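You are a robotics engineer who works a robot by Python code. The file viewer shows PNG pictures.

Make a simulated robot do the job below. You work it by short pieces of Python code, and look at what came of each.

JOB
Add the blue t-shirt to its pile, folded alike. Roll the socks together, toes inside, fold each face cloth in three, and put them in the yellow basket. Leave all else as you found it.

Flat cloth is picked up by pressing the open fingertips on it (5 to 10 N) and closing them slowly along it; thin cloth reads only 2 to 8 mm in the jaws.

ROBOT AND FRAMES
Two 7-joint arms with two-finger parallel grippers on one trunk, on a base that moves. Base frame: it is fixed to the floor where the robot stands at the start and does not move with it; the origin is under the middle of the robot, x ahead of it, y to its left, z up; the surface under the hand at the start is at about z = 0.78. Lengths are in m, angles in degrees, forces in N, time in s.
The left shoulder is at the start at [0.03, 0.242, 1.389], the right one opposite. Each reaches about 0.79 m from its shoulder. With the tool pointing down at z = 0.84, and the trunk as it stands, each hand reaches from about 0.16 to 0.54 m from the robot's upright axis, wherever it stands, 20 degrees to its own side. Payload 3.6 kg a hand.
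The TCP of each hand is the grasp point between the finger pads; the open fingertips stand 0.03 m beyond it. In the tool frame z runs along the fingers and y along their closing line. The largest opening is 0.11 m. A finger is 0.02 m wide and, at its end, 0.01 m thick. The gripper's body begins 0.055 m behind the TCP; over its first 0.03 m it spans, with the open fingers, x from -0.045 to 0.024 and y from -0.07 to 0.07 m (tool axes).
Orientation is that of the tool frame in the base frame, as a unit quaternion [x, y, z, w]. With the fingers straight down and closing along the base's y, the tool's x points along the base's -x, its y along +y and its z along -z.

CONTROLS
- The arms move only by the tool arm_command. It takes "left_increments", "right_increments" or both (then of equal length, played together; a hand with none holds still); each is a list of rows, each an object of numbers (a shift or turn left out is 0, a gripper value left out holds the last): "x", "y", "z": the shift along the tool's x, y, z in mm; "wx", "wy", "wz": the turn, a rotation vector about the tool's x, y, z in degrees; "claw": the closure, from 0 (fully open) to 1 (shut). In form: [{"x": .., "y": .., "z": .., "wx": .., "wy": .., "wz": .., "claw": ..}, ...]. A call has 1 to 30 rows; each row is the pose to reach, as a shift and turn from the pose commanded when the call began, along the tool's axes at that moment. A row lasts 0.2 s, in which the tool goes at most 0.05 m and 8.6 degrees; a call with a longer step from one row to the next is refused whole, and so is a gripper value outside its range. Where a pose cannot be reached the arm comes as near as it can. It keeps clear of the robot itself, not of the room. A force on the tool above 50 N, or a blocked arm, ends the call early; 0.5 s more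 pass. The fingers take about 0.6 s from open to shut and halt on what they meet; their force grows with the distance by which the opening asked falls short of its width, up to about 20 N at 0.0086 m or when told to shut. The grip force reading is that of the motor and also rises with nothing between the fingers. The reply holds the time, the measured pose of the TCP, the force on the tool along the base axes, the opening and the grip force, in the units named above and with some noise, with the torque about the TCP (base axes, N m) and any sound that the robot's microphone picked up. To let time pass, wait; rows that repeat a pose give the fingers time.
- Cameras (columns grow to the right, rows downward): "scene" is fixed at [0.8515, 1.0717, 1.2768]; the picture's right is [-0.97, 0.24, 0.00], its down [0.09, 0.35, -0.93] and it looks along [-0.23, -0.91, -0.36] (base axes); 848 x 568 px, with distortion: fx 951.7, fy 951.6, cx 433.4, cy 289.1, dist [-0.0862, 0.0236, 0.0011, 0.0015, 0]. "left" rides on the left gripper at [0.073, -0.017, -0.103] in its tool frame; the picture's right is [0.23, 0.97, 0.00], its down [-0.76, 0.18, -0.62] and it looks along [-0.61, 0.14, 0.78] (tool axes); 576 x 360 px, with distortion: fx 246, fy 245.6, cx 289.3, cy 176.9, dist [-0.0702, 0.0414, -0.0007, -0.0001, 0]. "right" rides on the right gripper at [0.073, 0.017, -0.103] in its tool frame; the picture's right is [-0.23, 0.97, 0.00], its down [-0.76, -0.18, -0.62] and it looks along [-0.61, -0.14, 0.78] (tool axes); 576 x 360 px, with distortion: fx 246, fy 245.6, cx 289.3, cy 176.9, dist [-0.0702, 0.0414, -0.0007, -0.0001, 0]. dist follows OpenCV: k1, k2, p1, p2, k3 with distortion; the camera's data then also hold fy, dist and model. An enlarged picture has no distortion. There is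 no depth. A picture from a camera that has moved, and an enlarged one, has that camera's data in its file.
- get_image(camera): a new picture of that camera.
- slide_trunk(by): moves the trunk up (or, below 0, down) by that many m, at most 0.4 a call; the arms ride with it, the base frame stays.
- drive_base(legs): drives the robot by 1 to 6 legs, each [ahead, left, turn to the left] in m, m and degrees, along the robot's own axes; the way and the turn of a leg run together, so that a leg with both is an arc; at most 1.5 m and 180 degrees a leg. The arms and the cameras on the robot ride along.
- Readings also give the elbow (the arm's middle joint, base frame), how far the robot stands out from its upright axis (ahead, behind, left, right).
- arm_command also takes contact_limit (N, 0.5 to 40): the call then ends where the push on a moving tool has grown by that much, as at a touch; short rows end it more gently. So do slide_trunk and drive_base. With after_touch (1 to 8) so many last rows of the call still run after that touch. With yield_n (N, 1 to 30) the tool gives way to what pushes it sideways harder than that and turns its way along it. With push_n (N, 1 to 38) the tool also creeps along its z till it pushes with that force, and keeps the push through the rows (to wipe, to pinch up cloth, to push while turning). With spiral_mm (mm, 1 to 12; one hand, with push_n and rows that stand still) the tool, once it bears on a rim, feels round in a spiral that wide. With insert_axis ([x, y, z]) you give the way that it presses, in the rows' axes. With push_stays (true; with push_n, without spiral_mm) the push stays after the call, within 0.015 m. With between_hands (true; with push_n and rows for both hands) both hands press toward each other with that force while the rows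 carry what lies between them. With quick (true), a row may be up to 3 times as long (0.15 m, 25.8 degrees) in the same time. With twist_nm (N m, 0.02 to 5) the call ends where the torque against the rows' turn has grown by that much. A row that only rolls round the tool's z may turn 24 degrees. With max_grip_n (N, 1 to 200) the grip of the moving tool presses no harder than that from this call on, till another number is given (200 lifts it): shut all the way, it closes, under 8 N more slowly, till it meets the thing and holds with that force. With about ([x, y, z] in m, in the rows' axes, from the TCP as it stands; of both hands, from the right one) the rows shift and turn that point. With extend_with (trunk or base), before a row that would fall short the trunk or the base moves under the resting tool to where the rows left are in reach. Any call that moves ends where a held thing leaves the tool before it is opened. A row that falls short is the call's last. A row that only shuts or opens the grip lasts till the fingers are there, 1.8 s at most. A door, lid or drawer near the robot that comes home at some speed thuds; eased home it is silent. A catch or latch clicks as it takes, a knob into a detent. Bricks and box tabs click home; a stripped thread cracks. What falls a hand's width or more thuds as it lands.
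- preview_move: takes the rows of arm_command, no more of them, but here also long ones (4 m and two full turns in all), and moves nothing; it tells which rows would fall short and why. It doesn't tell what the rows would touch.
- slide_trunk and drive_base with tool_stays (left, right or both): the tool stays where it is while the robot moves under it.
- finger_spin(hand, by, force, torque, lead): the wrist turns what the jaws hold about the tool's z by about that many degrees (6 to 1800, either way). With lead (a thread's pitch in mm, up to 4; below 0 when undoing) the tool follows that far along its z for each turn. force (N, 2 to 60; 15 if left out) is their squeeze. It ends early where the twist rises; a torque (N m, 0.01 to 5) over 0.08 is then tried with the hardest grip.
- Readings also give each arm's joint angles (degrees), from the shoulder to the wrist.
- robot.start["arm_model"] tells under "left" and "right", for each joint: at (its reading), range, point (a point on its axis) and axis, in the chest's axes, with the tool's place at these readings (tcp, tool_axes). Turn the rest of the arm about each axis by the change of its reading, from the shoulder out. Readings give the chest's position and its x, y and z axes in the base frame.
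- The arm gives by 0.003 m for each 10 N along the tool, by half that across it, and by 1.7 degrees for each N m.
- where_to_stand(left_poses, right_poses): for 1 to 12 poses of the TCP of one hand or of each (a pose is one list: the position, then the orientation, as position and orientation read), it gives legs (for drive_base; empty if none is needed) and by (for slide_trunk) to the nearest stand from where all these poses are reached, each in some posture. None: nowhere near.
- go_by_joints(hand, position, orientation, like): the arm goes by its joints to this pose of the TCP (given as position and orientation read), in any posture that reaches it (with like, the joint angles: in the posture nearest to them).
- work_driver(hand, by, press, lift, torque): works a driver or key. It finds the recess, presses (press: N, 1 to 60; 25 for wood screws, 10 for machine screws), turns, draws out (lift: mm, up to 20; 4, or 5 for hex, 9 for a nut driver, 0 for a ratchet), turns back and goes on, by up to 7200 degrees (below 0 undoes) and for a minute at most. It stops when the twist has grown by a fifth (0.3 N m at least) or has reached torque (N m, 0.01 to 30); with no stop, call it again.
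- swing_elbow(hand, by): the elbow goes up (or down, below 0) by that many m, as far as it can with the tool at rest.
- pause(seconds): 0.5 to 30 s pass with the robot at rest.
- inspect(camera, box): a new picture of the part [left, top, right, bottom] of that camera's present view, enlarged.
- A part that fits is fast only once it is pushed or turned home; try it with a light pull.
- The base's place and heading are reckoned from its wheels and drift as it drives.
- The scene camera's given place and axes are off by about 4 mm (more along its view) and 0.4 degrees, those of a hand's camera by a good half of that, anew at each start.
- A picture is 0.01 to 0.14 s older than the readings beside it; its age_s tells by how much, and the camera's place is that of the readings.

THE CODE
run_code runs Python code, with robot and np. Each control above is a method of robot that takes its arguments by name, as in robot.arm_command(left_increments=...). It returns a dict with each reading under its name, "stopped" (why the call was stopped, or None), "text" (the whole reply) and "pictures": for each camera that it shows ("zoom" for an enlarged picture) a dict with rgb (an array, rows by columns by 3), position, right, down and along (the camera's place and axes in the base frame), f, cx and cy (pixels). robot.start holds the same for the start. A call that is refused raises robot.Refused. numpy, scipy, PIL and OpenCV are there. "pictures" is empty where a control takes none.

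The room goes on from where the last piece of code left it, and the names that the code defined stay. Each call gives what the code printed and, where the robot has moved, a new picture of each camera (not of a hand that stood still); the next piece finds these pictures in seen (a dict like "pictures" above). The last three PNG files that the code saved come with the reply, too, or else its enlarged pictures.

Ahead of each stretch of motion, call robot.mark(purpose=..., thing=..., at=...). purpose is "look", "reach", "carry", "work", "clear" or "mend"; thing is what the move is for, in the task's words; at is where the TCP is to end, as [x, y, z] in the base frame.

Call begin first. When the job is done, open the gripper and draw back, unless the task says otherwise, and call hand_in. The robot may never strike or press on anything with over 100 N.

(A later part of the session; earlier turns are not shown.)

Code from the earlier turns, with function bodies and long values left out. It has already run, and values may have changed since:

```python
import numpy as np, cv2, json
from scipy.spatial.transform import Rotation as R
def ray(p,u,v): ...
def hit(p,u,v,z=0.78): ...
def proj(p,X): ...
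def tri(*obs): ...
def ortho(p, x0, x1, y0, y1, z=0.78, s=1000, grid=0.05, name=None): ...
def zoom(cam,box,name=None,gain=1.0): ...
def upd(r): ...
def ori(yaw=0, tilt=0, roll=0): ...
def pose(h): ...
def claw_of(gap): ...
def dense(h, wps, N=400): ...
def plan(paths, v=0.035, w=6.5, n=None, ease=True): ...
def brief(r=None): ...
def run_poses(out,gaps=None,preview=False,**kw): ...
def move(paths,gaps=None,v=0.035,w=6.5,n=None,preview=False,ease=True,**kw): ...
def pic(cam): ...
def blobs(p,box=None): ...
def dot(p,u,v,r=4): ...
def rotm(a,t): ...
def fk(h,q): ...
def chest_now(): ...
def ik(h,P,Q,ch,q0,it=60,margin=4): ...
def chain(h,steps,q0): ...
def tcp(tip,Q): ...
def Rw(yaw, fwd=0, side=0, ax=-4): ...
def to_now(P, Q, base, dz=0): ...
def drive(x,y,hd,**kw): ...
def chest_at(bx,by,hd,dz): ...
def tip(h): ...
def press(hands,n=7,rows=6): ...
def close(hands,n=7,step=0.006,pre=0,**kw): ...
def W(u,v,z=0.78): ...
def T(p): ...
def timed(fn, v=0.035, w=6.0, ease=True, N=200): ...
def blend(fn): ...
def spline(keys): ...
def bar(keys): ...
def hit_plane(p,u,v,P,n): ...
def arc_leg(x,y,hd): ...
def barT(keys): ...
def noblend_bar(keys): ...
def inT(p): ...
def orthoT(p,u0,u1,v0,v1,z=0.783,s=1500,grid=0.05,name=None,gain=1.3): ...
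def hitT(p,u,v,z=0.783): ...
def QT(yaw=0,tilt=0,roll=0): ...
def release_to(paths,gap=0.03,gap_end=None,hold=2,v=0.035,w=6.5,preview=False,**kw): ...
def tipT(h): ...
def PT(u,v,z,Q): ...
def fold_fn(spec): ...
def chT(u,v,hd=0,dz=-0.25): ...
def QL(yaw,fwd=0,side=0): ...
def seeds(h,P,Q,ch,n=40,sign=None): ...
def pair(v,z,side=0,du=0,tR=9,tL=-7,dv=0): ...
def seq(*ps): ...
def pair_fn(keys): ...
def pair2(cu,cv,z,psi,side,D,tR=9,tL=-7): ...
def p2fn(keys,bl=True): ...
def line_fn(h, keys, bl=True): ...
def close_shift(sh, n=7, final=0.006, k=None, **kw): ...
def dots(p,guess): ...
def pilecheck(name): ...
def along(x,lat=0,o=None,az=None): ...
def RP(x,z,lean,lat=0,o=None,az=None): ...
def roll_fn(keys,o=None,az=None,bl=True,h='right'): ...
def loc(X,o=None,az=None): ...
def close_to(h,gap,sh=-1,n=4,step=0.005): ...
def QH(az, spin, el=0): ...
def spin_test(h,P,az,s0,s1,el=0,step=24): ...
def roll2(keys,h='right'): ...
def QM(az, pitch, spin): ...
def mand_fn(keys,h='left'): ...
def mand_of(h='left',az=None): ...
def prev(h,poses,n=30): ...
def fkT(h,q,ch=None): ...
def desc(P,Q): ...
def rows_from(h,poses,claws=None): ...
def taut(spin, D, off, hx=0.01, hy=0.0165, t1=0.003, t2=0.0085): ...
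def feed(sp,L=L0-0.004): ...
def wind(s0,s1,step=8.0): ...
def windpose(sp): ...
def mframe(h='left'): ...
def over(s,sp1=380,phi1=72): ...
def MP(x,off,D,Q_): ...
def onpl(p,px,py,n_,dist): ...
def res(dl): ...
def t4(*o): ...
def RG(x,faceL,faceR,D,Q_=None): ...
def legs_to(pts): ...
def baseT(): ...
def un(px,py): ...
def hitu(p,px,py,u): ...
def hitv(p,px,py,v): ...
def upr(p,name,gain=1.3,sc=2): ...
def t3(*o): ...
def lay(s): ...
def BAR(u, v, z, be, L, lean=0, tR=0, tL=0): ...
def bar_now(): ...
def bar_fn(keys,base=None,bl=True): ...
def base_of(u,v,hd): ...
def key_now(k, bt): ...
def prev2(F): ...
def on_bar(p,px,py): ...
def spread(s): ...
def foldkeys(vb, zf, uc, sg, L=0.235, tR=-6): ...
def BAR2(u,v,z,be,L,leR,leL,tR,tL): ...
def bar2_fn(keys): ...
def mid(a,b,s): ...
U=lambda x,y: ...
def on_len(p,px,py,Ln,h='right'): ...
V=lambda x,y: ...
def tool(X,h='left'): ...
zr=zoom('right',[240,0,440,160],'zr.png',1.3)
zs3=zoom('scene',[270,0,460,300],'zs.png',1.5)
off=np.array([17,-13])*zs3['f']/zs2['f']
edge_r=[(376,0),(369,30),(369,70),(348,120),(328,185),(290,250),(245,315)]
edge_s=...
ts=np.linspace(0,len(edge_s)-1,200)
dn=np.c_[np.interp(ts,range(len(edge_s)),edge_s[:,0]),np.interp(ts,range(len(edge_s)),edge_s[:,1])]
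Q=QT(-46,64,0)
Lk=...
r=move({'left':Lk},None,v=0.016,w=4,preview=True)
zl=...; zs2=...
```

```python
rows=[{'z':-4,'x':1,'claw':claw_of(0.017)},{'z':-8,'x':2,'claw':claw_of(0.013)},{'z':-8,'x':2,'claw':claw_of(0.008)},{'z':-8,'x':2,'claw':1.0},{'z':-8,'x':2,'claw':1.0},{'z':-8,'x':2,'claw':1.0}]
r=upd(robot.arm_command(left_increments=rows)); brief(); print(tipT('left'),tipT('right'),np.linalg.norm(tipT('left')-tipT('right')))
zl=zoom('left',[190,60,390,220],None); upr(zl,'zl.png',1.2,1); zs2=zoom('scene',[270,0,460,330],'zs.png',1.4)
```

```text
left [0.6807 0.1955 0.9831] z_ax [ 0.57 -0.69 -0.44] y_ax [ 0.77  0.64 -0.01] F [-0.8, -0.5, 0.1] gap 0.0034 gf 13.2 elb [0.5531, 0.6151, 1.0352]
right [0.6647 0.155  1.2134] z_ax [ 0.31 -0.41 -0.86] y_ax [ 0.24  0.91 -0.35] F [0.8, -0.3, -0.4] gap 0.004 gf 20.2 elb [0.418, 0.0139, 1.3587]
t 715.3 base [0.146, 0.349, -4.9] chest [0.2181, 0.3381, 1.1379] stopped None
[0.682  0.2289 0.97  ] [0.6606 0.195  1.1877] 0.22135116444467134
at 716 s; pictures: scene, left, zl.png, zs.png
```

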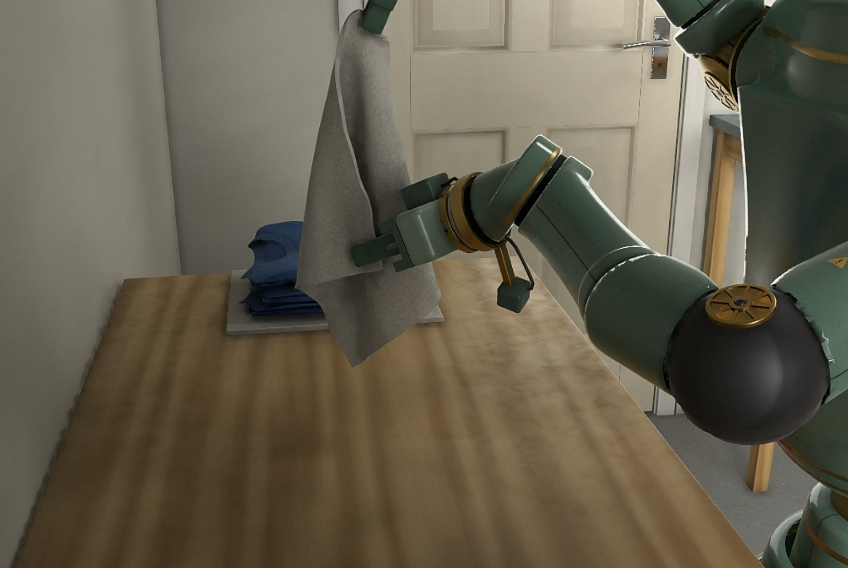

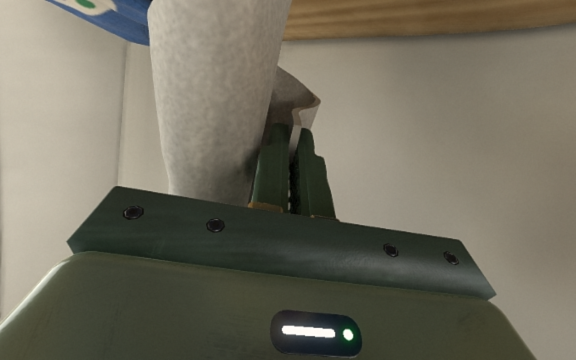

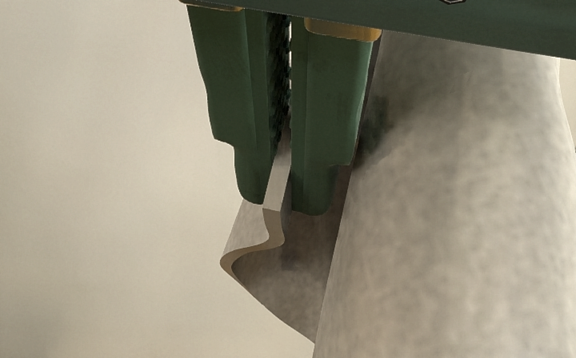

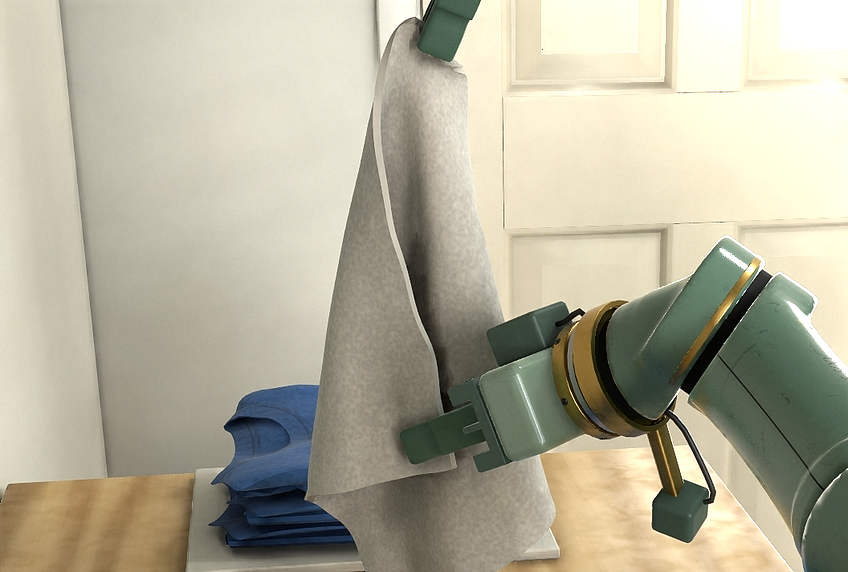

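```python
a0,b0=tipT('left'),tipT('right'); m0=(a0+b0)/2; d0=a0-b0; L0=np.linalg.norm(d0); d0/=L0
m1=np.array([0.525,0.36,1.08]); d1=np.array([0,1.,0]); L1=0.222
ax=np.cross(d0,d1); an=np.arctan2(np.linalg.norm(ax),d0@d1); ax/=np.linalg.norm(ax)
def spread(s):
    m=m0+(m1-m0)*s+np.array([0,0,0.018])*np.sin(np.pi*s); d=R.from_rotvec(ax*an*s).apply(d0); L=L0+(L1-L0)*s
    l=m+d*L/2; r=m-d*L/2; e=min(1,s*1.4)
    return {'left':PT(*l,QT(-46-44*e,64-70*s,0)),'right':PT(*r,QT(-2+92*s,22-7*s,-22+22*s))}
out=timed(blend(spread),v=0.025,w=5)
r=run_poses(out,preview=True)
if 'every row' in r['text']:
    robot.mark(purpose='work',thing='grey face cloth (spread it between both hands)',at=list(map(float,out['left'][-1][0])))
    run_poses(out); brief()
    print(tipT('left'),tipT('right'))
    zs=zoom('scene',[420,100,680,280],'zs.png',1.4)
```

```text
23 rows; every row is in reach
left [0.5601 0.4249 1.1095] z_ax [ 0.01  0.1  -0.99] y_ax [ 1.   -0.08  0.  ] F [-0.2, -0.3, 0.0] gap 0.0034 gf 13.0 elb [0.503, 0.6898, 1.2939]
right [0.5423 0.1995 1.1099] z_ax [ 0.01  0.26 -0.96] y_ax [-1.    0.08  0.01] F [-0.3, -1.2, -0.1] gap 0.0039 gf 19.7 elb [0.4399, -0.109, 1.21]
t 720.9 base [0.146, 0.349, -4.9] chest [0.218, 0.3379, 1.1383] stopped None
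[0.5251 0.4707 1.0797] [0.5248 0.2493 1.081 ]
at 722 s; pictures: scene, right, left, zs.png
```

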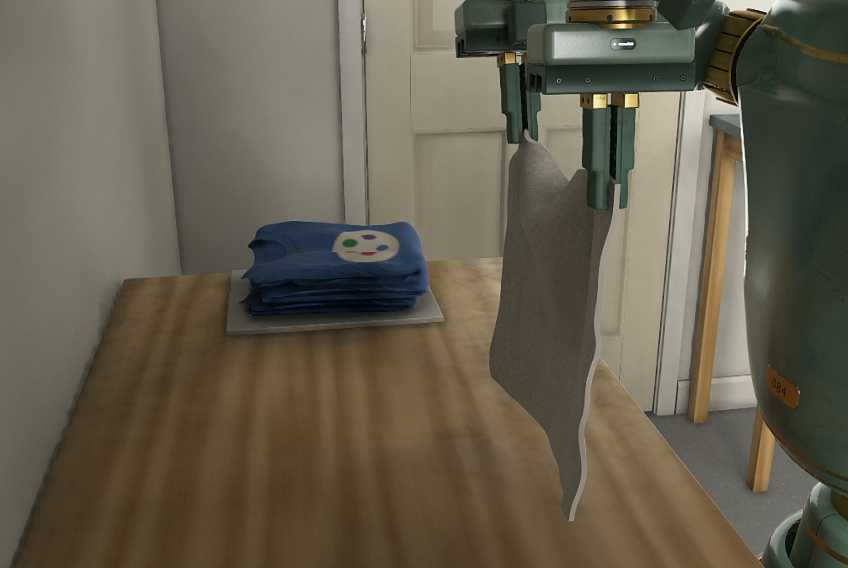

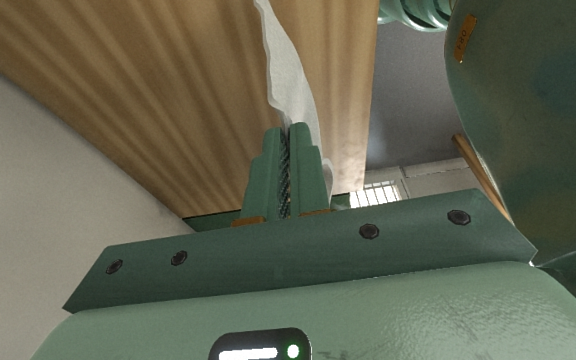

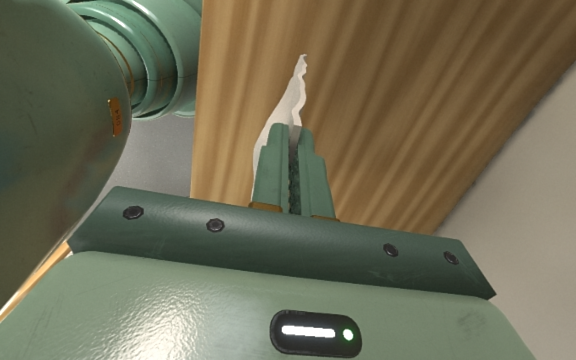

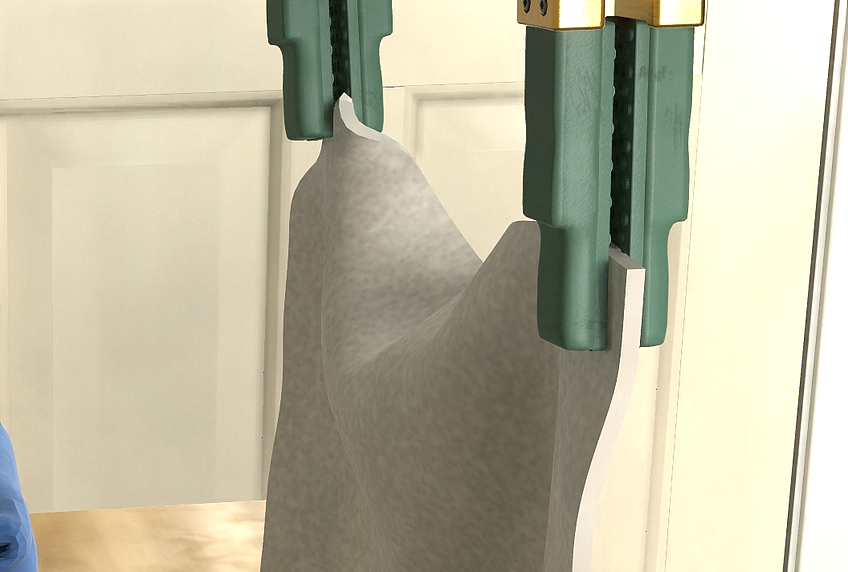

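```python
keys=[bar_now()+[0,15,-6],[0.487,0.36,1.076,0,0.243,0,15,-4]]
out=timed(bar_fn(keys),v=0.012,w=3)
r=run_poses(out,preview=True)
if 'every row' in r['text']:
    robot.mark(purpose='work',thing='grey face cloth (draw its top edge straight)',at=list(map(float,out['left'][-1][0])))
    run_poses(out); brief()
    print(tipT('left'),tipT('right'))
    zs=zoom('scene',[440,80,740,300],'zs.png',1.5)
```

```text
6 rows; every row is in reach
left [0.5222 0.4392 1.1068] z_ax [ 0.01  0.08 -1.  ] y_ax [ 1.   -0.08  0.  ] F [-0.3, -0.4, -0.1] gap 0.0034 gf 13.0 elb [0.49, 0.7131, 1.295]
right [0.5038 0.1921 1.1044] z_ax [ 0.02  0.25 -0.97] y_ax [-1.    0.08 -0.  ] F [-0.2, -0.6, -0.2] gap 0.0039 gf 20.1 elb [0.4241, -0.125, 1.212]
t 724.0 base [0.146, 0.349, -4.9] chest [0.2177, 0.3379, 1.1384] stopped None
[0.4862 0.4811 1.0769] [0.4873 0.2387 1.0754]
at 725 s; pictures: scene, right, left, zs.png
```

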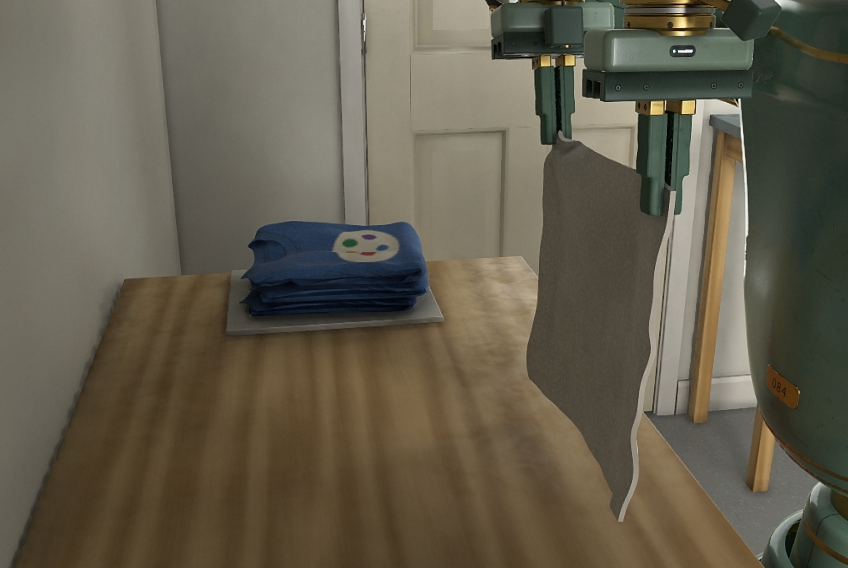

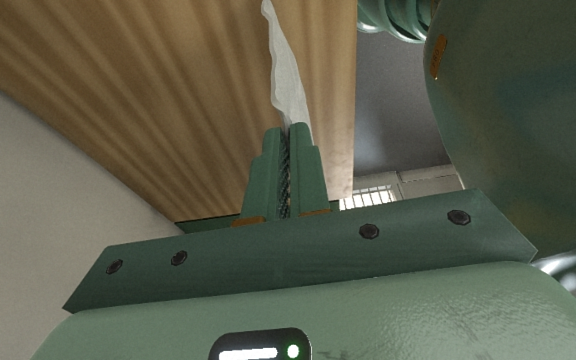

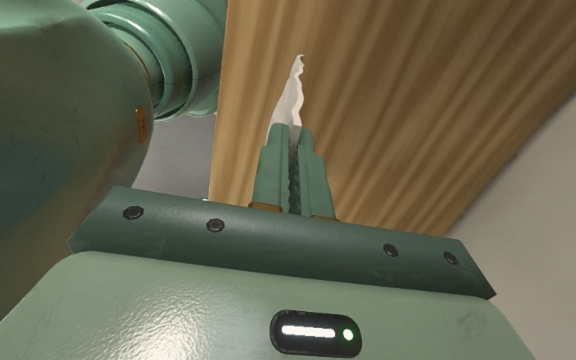

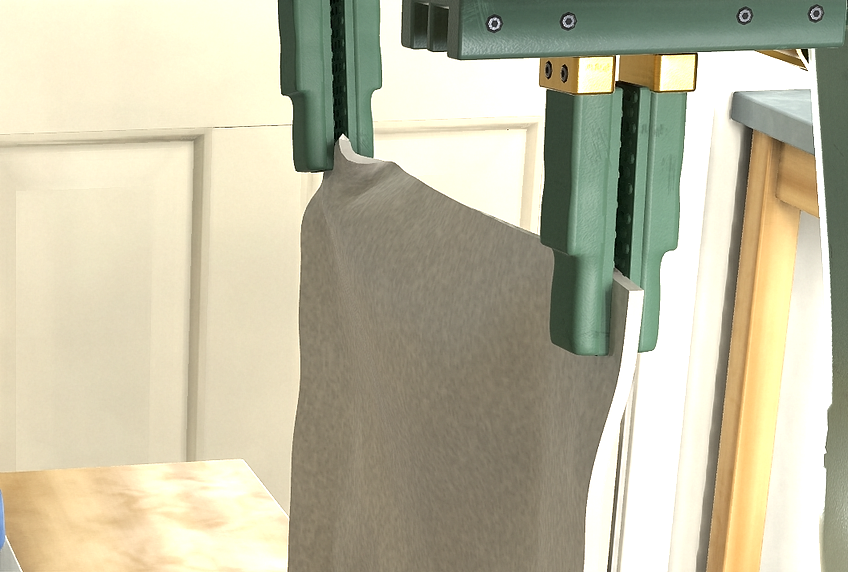

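```python
L=0.243
keys=[bar_now()+[0,15,-4],[0.484,0.36,1.05,0,L,0,15,-2],[0.525,0.36,1.014,0,L,0,16,0],[0.60,0.36,0.946,0,L,0,17,2],[0.682,0.36,0.863,0,L,0,18,4],[0.737,0.36,0.807,0,L,1,18,5],[0.757,0.36,0.793,0,L,4,18,5]]
out=timed(bar_fn(keys),v=0.024,w=4)
r=run_poses(out,preview=True)
if 'every row' in r['text']:
    robot.mark(purpose='work',thing='grey face cloth (lay it flat on the table)',at=list(map(float,out['left'][-1][0])))
    run_poses(out); brief()
    print(tipT('left'),tipT('right'))
```

```text
19 rows; every row is in reach
left [0.7899 0.4223 0.8218] z_ax [ 0.06 -0.1  -0.99] y_ax [ 0.99 -0.07  0.07] F [-0.3, -0.6, 0.3] gap 0.0034 gf 12.6 elb [0.56, 0.623, 1.067]
right [0.7711 0.17   0.8227] z_ax [ 0.09  0.31 -0.95] y_ax [-0.99  0.1  -0.07] F [-1.1, -0.7, 2.2] gap 0.0042 gf 20.4 elb [0.491, -0.01, 1.029]
t 730.1 base [0.146, 0.349, -4.9] chest [0.2179, 0.3381, 1.138] stopped None
[0.7564 0.4803 0.792 ] [0.7575 0.2394 0.7943]
at 730 s; pictures: scene, right, left
```

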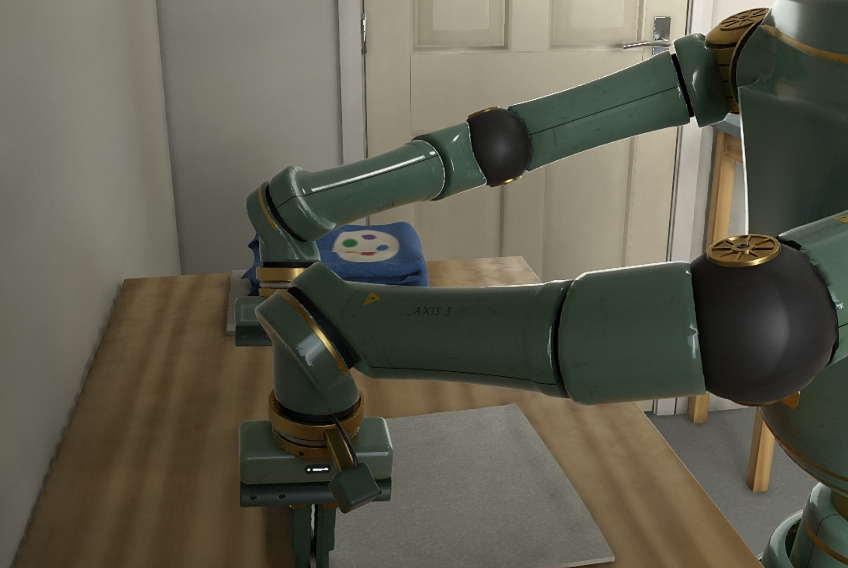

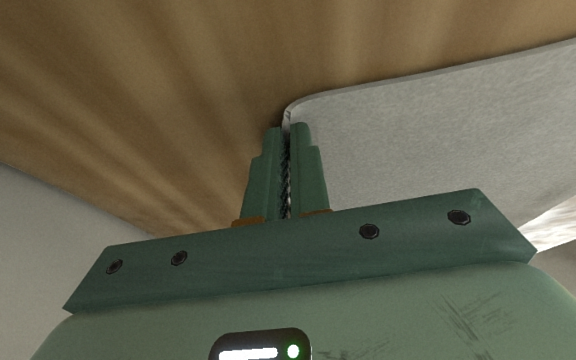

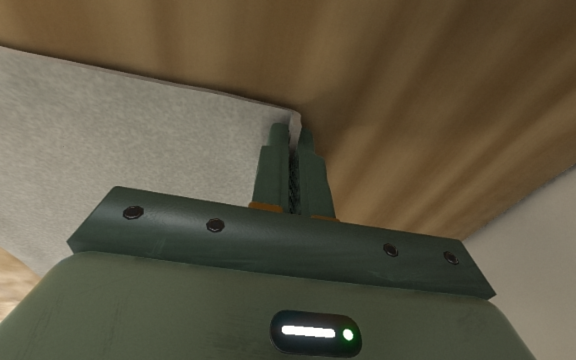

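```python
ks=[BAR(0.785,0.36,0.798,0,0.247,10,16,5),BAR(0.792,0.36,0.83,0,0.25,13,11,4),BAR(0.72,0.36,0.895,0,0.25,6,4,2),BAR(0.60,0.36,0.905,0,0.24,0,0,0)]
paths={h:[k[h] for k in ks] for h in ('left','right')}
r=release_to(paths,gap=0.03,gap_end=0.04,hold=2,v=0.028,w=4.5,preview=True)
if 'every row' in r['text']:
    robot.mark(purpose='reach',thing='grey face cloth (let go of the corners, go to its third line)',at=list(map(float,paths['left'][-1][0])))
    release_to(paths,gap=0.03,gap_end=0.04,hold=2,v=0.028,w=4.5); brief()
    pl,pr,ps=pic('left'),pic('right'),pic('scene')
    orthoT(pl,0.45,0.85,0.16,0.58,0.786,s=1800,name='ol.png',gain=1.3)
    orthoT(pr,0.45,0.85,0.16,0.58,0.786,s=1800,name='or.png',gain=1.3)
    orthoT(ps,0.45,0.85,0.16,0.58,0.786,s=1800,name='os.png',gain=1.6)
```

```text
15 rows; every row is in reach
left [0.6363 0.4315 0.9359] z_ax [ 0. -0. -1.] y_ax [ 1.   -0.07  0.  ] F [0.2, -0.5, 0.3] gap 0.0404 gf 0.1 elb [0.5429, 0.704, 1.1611]
right [0.6161 0.1924 0.9344] z_ax [ 0.01 -0.   -1.  ] y_ax [-1.    0.08 -0.01] F [0.1, -0.7, 0.0] gap 0.0404 gf 0.2 elb [0.4841, -0.0662, 1.1221]
t 733.8 base [0.146, 0.349, -4.9] chest [0.2174, 0.3379, 1.1387] stopped None
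at 734 s; pictures: scene, right, left, ol.png, or.png, os.png
```

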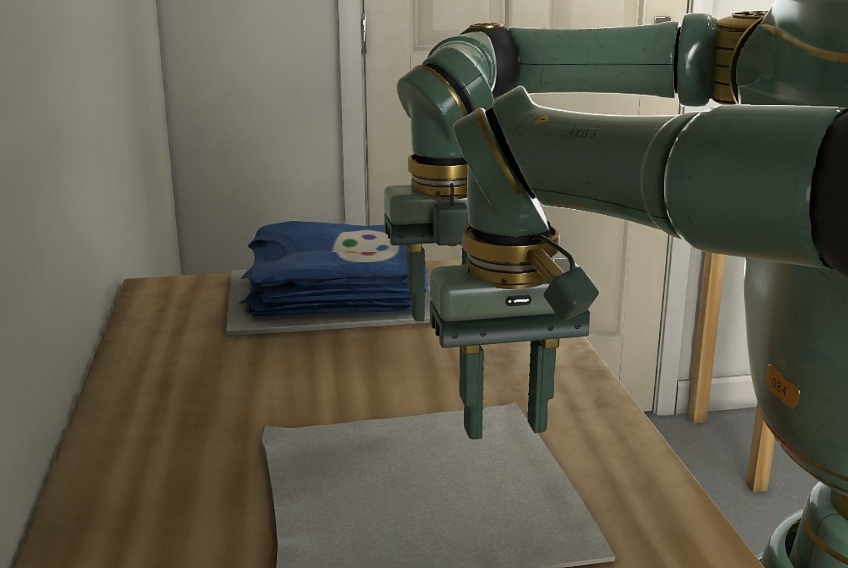

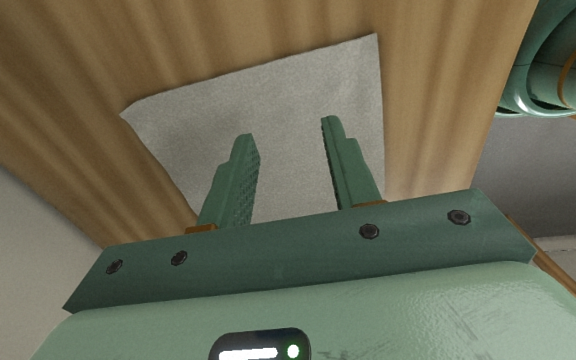

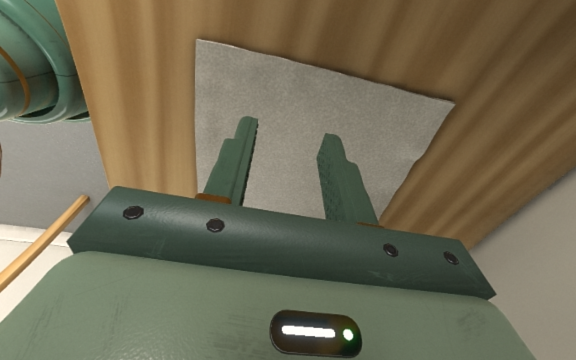

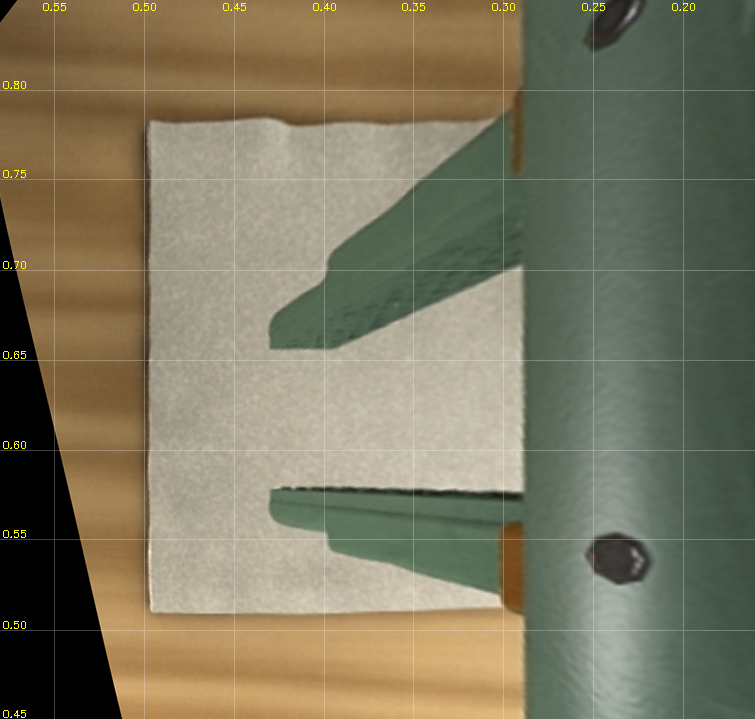

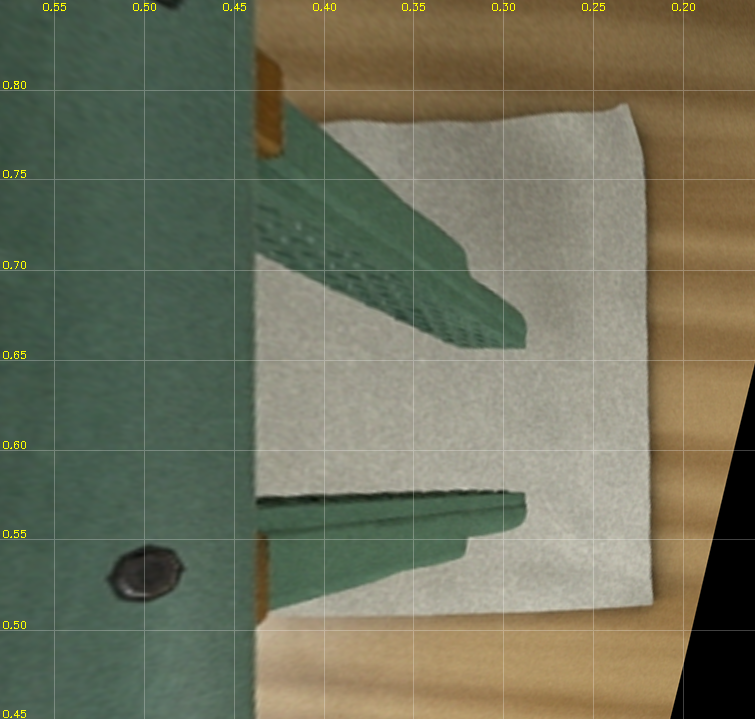

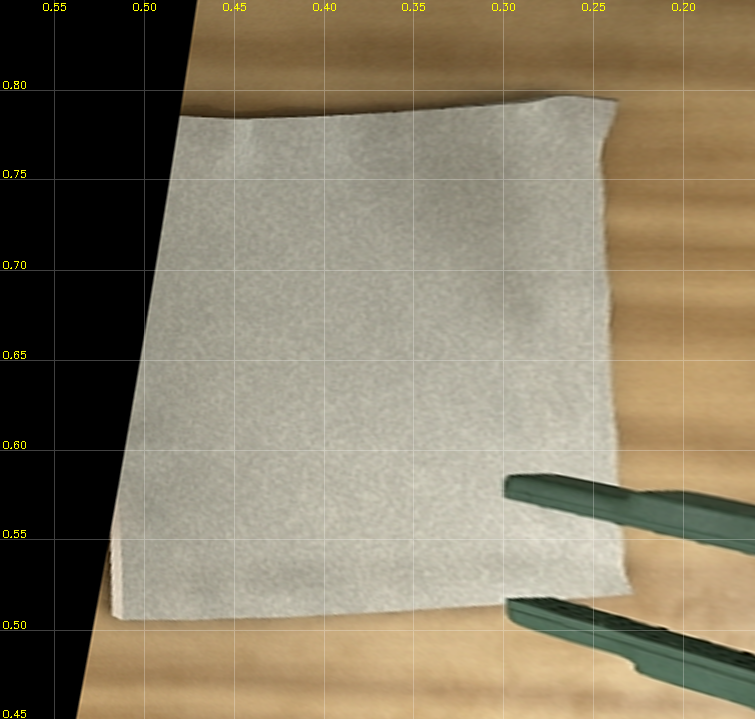

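```python
zoom('right',[90,60,210,150],'zr.png',1.2)
k0=bar_now()
keys=[[k0[0],k0[1],k0[2],k0[3],k0[4],0,0,0],[0.598,0.358,0.83,1,0.238,0,0,0],[0.598,0.358,0.792,1,0.238,0,0,0]]
out=timed(bar_fn(keys),v=0.025,w=4)
r=run_poses(out,preview=True)
if 'every row' in r['text']:
    robot.mark(purpose='reach',thing='grey face cloth (third line, both ends)',at=list(map(float,out['left'][-1][0])))
    run_poses(out,{'left':0.04,'right':0.04}); 
    press(['left','right'],6); brief(); print(tipT('left'),tipT('right'))
    close_shift({'left':0,'right':0},n=6,final=0.009); brief(); print(tipT('left'),tipT('right'))
```

```text
7 rows; every row is in reach
left [0.631  0.4287 0.8134] z_ax [ 0.  0. -1.] y_ax [ 1.   -0.07  0.  ] F [1.0, 0.3, 6.0] gap 0.0404 gf 0.1 elb [0.544, 0.6931, 1.0838]
right [0.6167 0.192  0.8119] z_ax [-0. -0. -1.] y_ax [-1.    0.06  0.  ] F [0.8, -2.0, 5.5] gap 0.0404 gf 0.0 elb [0.474, -0.056, 1.0431]
t 737.2 base [0.146, 0.349, -4.9] chest [0.2169, 0.3381, 1.1391] stopped None
[0.5955 0.4769 0.7834] [0.5996 0.2397 0.7819]
left [0.6319 0.4283 0.8136] z_ax [-0.  0. -1.] y_ax [ 1.   -0.07 -0.  ] F [-1.7, -1.1, 5.8] gap 0.0061 gf 6.4 elb [0.544, 0.692, 1.084]
right [0.6142 0.1922 0.812 ] z_ax [-0. -0. -1.] y_ax [-1.    0.06 -0.  ] F [0.3, -0.2, 6.1] gap 0.006 gf 5.3 elb [0.473, -0.0571, 1.0432]
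t 744.3 base [0.146, 0.349, -4.9] chest [0.2166, 0.3381, 1.139] stopped None
[0.5963 0.4766 0.7836] [0.5972 0.2397 0.782 ]
at 744 s; pictures: scene, right, left, zr.png
```

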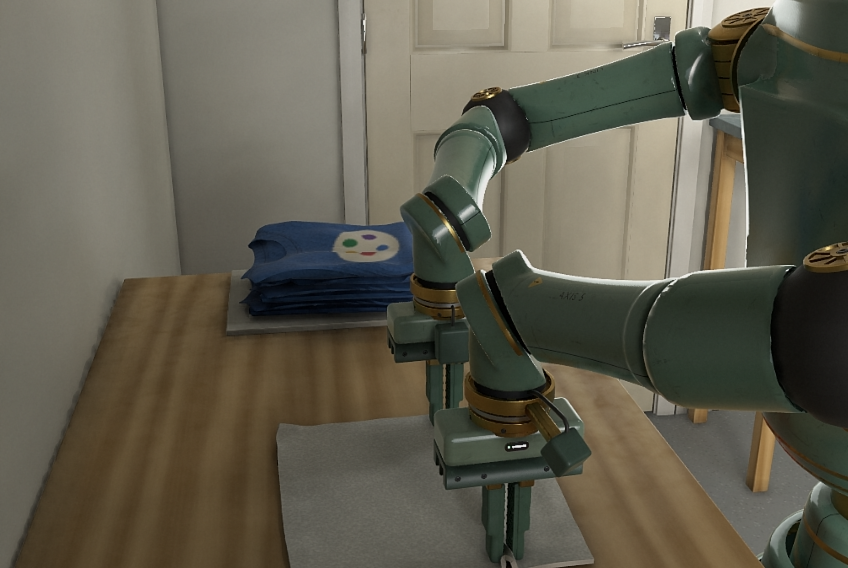

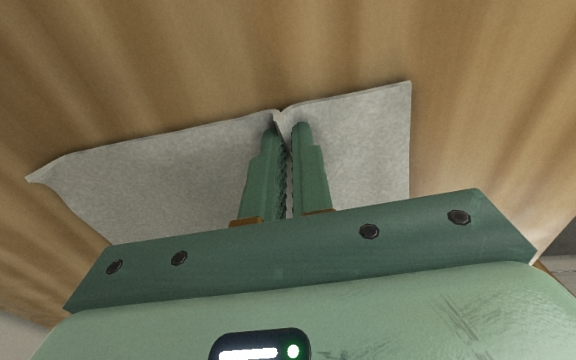

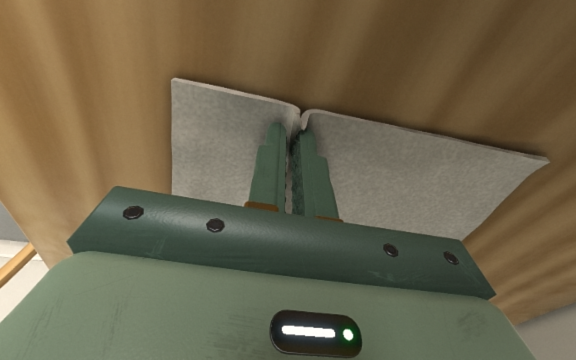

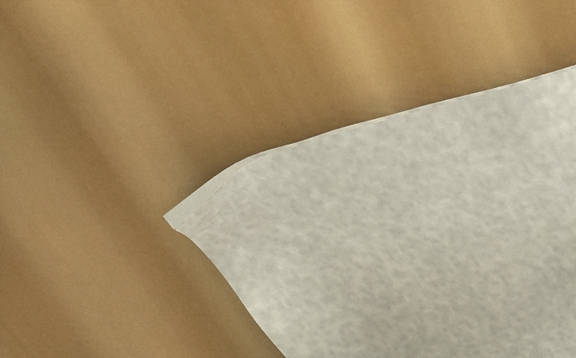

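```python
zoom('right',[10,135,106,205],'zr.png',1.2); zoom('scene',[255,400,345,460],'zs.png',1.6)
```

```text
at 744 s; pictures: zr.png, zs.png
```

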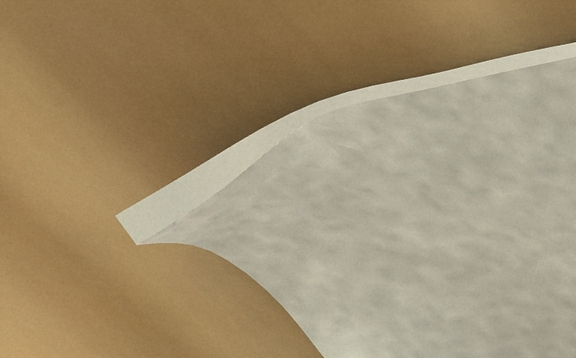

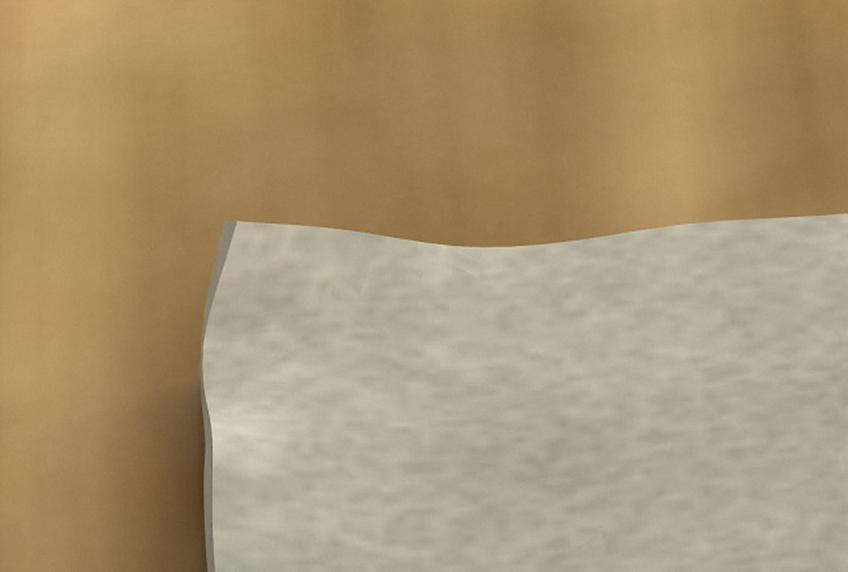

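```python
uc=0.663; L=0.236; be=88.5
K=[(0.955,1.07,0),(0.958,1.01,0),(0.985,0.985,0),(1.02,0.95,0),(1.045,0.92,0),(1.052,0.895,0),(1.04,0.888,4),(1.015,0.88,10),(0.99,0.862,16),(0.972,0.845,20),(0.955,0.85,15),(0.95,0.89,8)]
allk=[[uc,v,z,be,L,le,-8,0] for v,z,le in K]
k0=bar_now()+[0,0,0]
for bt in [(0.115,0.98,12),(0.115,0.96,12),(0.115,0.94,14),(0.115,1.0,10)]:
    res=[]
    for db in [(0,0,0),(-0.012,0,0),(0,0.015,0),(0,-0.015,0)]:
        kn=[key_now(k,tuple(np.add(bt,db))) for k in allk]; k1=key_now(allk[0],bt)
        pre=[[k0[0]+(k1[0]-k0[0])*a,k0[1]+(k1[1]-k0[1])*a,k0[2]+(k1[2]-k0[2])*min(1,2*a),k0[3]+(k1[3]-k0[3])*a,L,0,-8*a,0] for a in (0.2,0.4,0.6,0.8,1)]
        res.append(prev2([BAR(*k) for k in pre+kn[1:]])[:110])
    print(bt,np.round(k1,3)); [print('   ',x) for x in res]
```

```text
(0.115, 0.98, 12) [ 0.648  0.217  1.07  76.1    0.236  0.    -8.     0.   ]
    every row is in reach
    every row is in reach
    every row is in reach
    every row is in reach
(0.115, 0.96, 12) [ 0.652  0.236  1.07  76.1    0.236  0.    -8.     0.   ]
    every row is in reach
    every row is in reach
    every row is in reach
    every row is in reach
(0.115, 0.94, 14) [ 0.653  0.237  1.07  74.1    0.236  0.    -8.     0.   ]
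    every row is in reach
    every row is in reach
    every row is in reach
    every row is in reach
(0.115, 1.0, 10) [ 0.649  0.216  1.07  78.1    0.236  0.    -8.     0.   ]
    every row is in reach
    every row is in reach
    every row is in reach
    every row is in reach
at 744 s; pictures: scene
```

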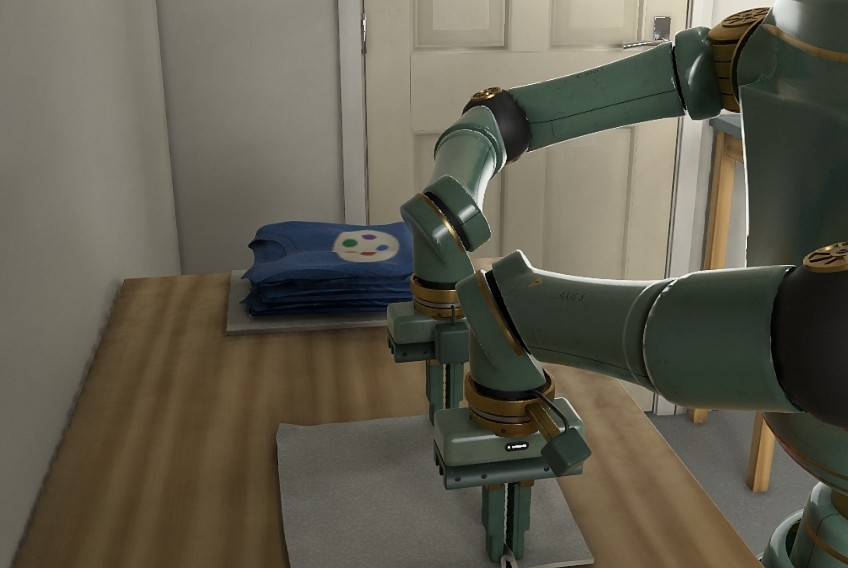

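```python
bt=(0.115,0.965,12)
k0=bar_now()+[0,0,0]; k1=key_now(allk[0],bt)
keys=[k0,[0.599,0.358,0.815,0.5,0.2365,0,0,0],[0.618,0.355,0.895,1,L,0,0,0],[0.645,0.345,0.985,8,L,0,-1,0],[0.65,0.30,1.055,38,L,0,-4,0],k1]
out=timed(bar_fn(keys),v=0.028,w=5.5)
r=run_poses(out,preview=True)
if 'every row' in r['text']:
    robot.mark(purpose='work',thing='grey face cloth (lift by the third line so that one third folds down)',at=list(map(float,out['left'][-1][0])))
    run_poses(out); brief(); print(tipT('left'),tipT('right'))
```

```text
23 rows; every row is in reach
left [0.5571 0.2162 1.097 ] z_ax [-0.  0. -1.] y_ax [0.32 0.95 0.  ] F [0.3, -0.2, -0.2] gap 0.0043 gf 20.1 elb [0.509, 0.5011, 1.3051]
right [0.7769 0.1428 1.0967] z_ax [ 0.13 -0.05 -0.99] y_ax [-0.32 -0.95  0.  ] F [-0.3, -0.5, -0.3] gap 0.0056 gf 3.5 elb [0.519, 0.0259, 1.167]
t 749.4 base [0.146, 0.349, -4.9] chest [0.2181, 0.3378, 1.1377] stopped None
[0.5383 0.2594 1.067 ] [0.7672 0.2023 1.067 ]
at 750 s; pictures: scene, right, left
```

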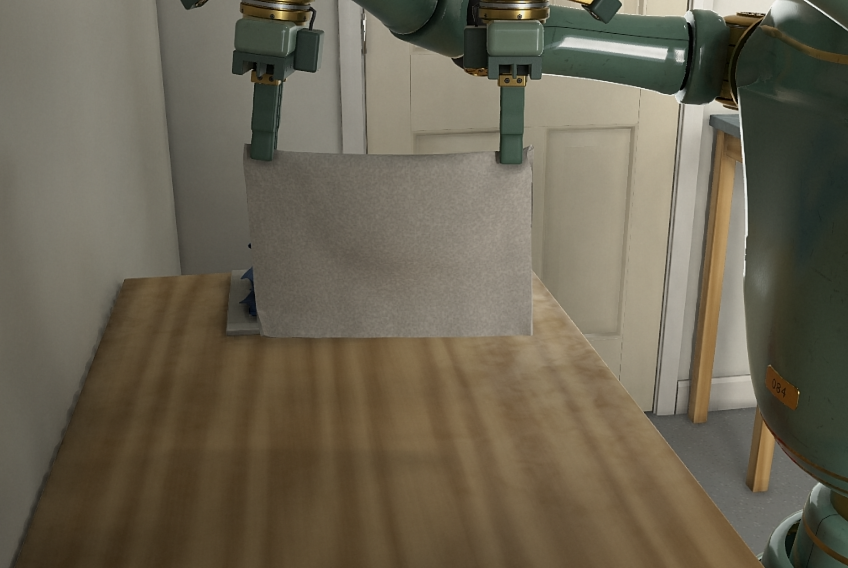

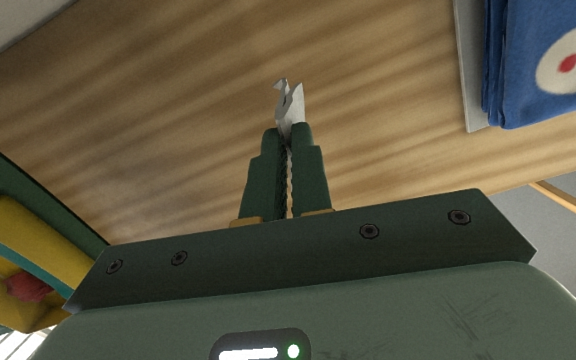

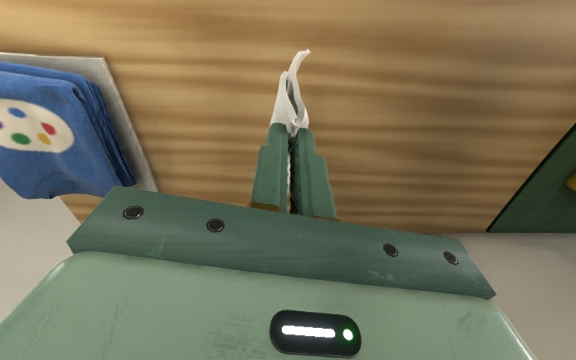

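```python
ps=seen['scene']
for px in [(262,336),(400,338),(532,335),(380,154),(246,145),(533,146)]:
    print(px,on_bar(ps,*px))
legs=legs_to([(0.07,0.65,6),bt]); print(legs)
e=BAR(*allk[0]); robot.mark(purpose='carry',thing='grey face cloth (to the yellow basket)',at=list(map(float,e['left'][0])))
r=upd(robot.drive_base(legs=legs)); brief(); print(baseT(),tipT('left'),tipT('right'))
pl,pr=pic('left'),pic('right')
orthoT(pl,0.45,0.88,0.86,1.24,0.815,s=1900,name='ol.png',gain=1.7,grid=0.02)
orthoT(pr,0.45,0.88,0.86,1.24,0.815,s=1900,name='or.png',gain=1.7,grid=0.02)
```

```text
(262, 336) [ 0.26  -0.196]
(400, 338) [ 0.112 -0.193]
(532, 335) [-0.025 -0.185]
(380, 154) [0.13  0.002]
(246, 145) [0.263 0.009]
(533, 146) [-0.018  0.013]
[[-0.0339, 0.2928, 6.4], [0.0938, 0.3042, 6.0]]
left [0.6171 0.9047 1.0975] z_ax [ 0. -0. -1.] y_ax [ 0.1   0.99 -0.  ] F [0.2, -0.6, 0.0] gap 0.0043 gf 20.1 elb [0.509, 1.1738, 1.3061]
right [0.8478 0.8793 1.0967] z_ax [ 0.13 -0.02 -0.99] y_ax [-0.11 -0.99  0.  ] F [0.0, -0.6, -0.3] gap 0.0056 gf 3.6 elb [0.6211, 0.7099, 1.167]
t 754.4 base [0.1882, 0.9421, 7.3] chest [0.2597, 0.9506, 1.1378] stopped None
[ 0.114  0.954 11.8  ] [0.5443 0.9503 1.0675] [0.7803 0.9429 1.067 ]
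at 756 s; pictures: scene, right, left, ol.png, or.png
```

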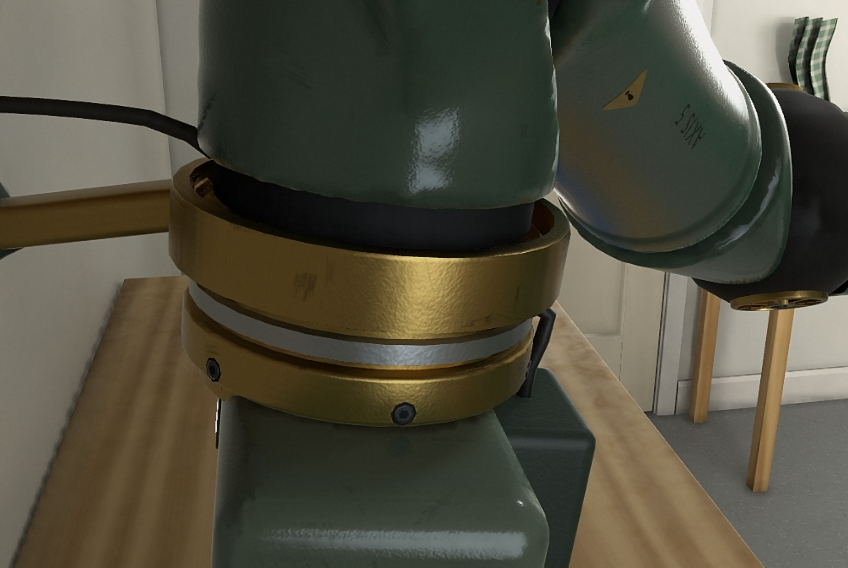

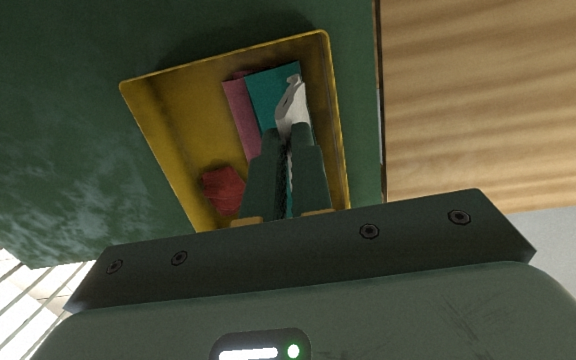

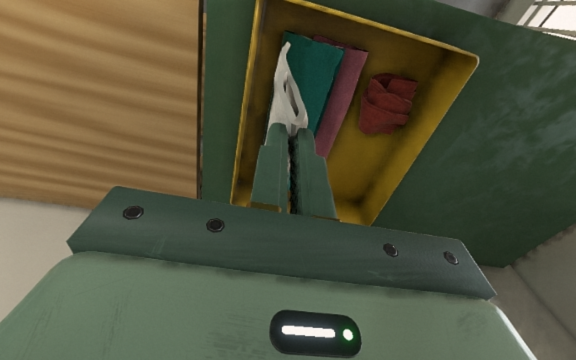

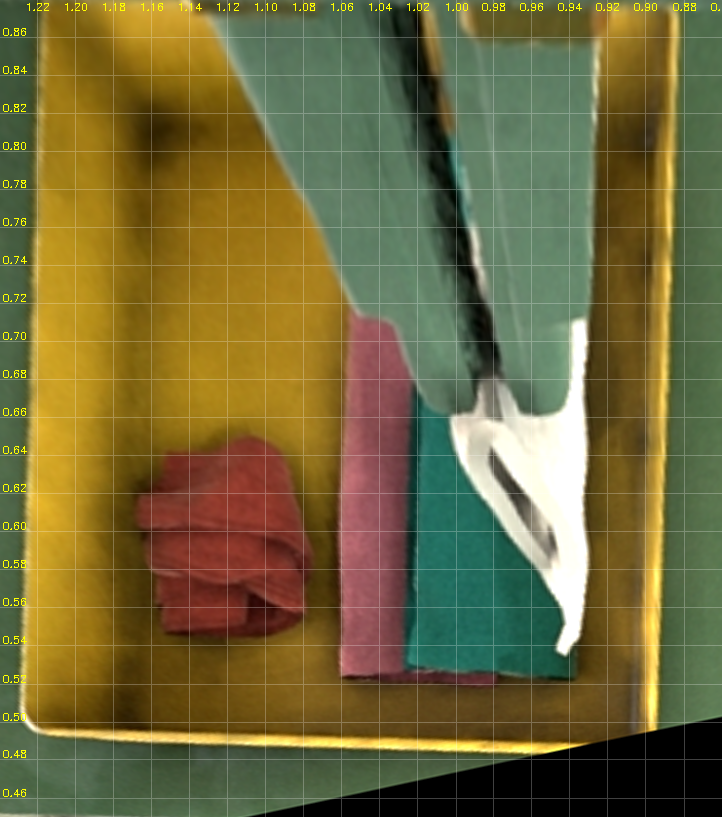

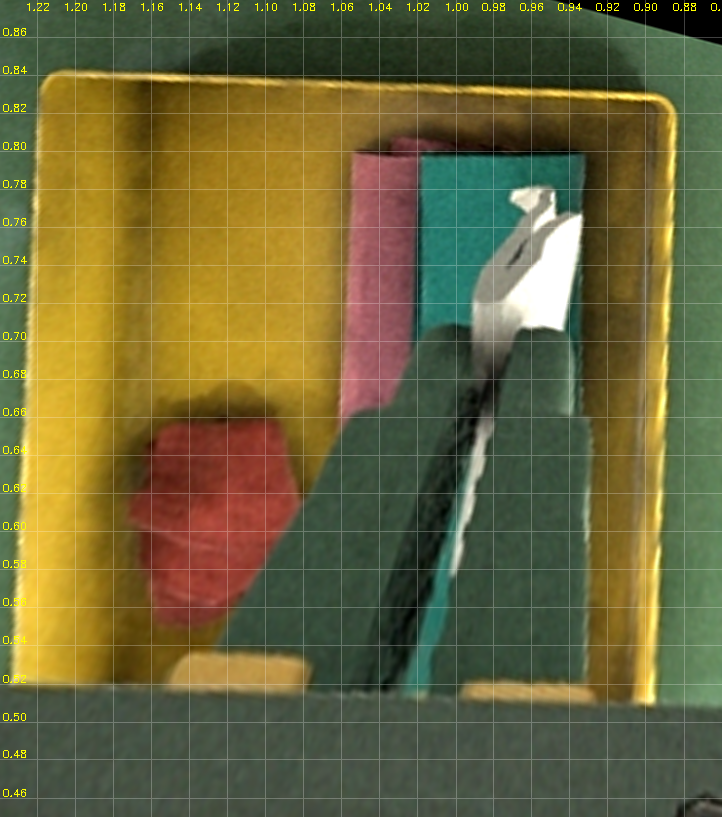

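```python
uc=0.662; be=88.8; L=0.236
k0=bar_now()+[0,-8,0]
K=[(0.951,1.03),(0.958,1.003),(0.983,0.977),(1.0,0.959)]
keys=[k0]+[[uc,v,z,be,L,0,-8,0] for v,z in K]
out=timed(bar_fn(keys),v=0.016,w=4)
r=run_poses(out,preview=True)
if 'every row' in r['text']:
    robot.mark(purpose='work',thing='grey face cloth (lay its bottom third in the basket)',at=list(map(float,out['left'][-1][0])))
    run_poses(out); brief(); print(tipT('left'),tipT('right'))
    zl=zoom('left',[180,10,400,150],'zl.png',1.3); zr=zoom('right',[180,10,400,150],'zr.png',1.4)
```

```text
10 rows; every row is in reach
left [0.6206 0.9567 0.9885] z_ax [ 0. -0. -1.] y_ax [ 0.1  1.  -0. ] F [0.6, -0.5, 0.2] gap 0.0043 gf 20.3 elb [0.535, 1.2229, 1.255]
right [0.8511 0.9341 0.9883] z_ax [ 0.14 -0.01 -0.99] y_ax [-0.1  -0.99 -0.  ] F [-0.6, -0.7, 0.0] gap 0.0056 gf 4.1 elb [0.62, 0.745, 1.102]
t 759.1 base [0.1882, 0.942, 7.3] chest [0.2598, 0.9507, 1.1378] stopped None
[0.5437 1.0024 0.9585] [0.7794 0.998  0.9586]
at 760 s; pictures: scene, right, left, zl.png, zr.png
```

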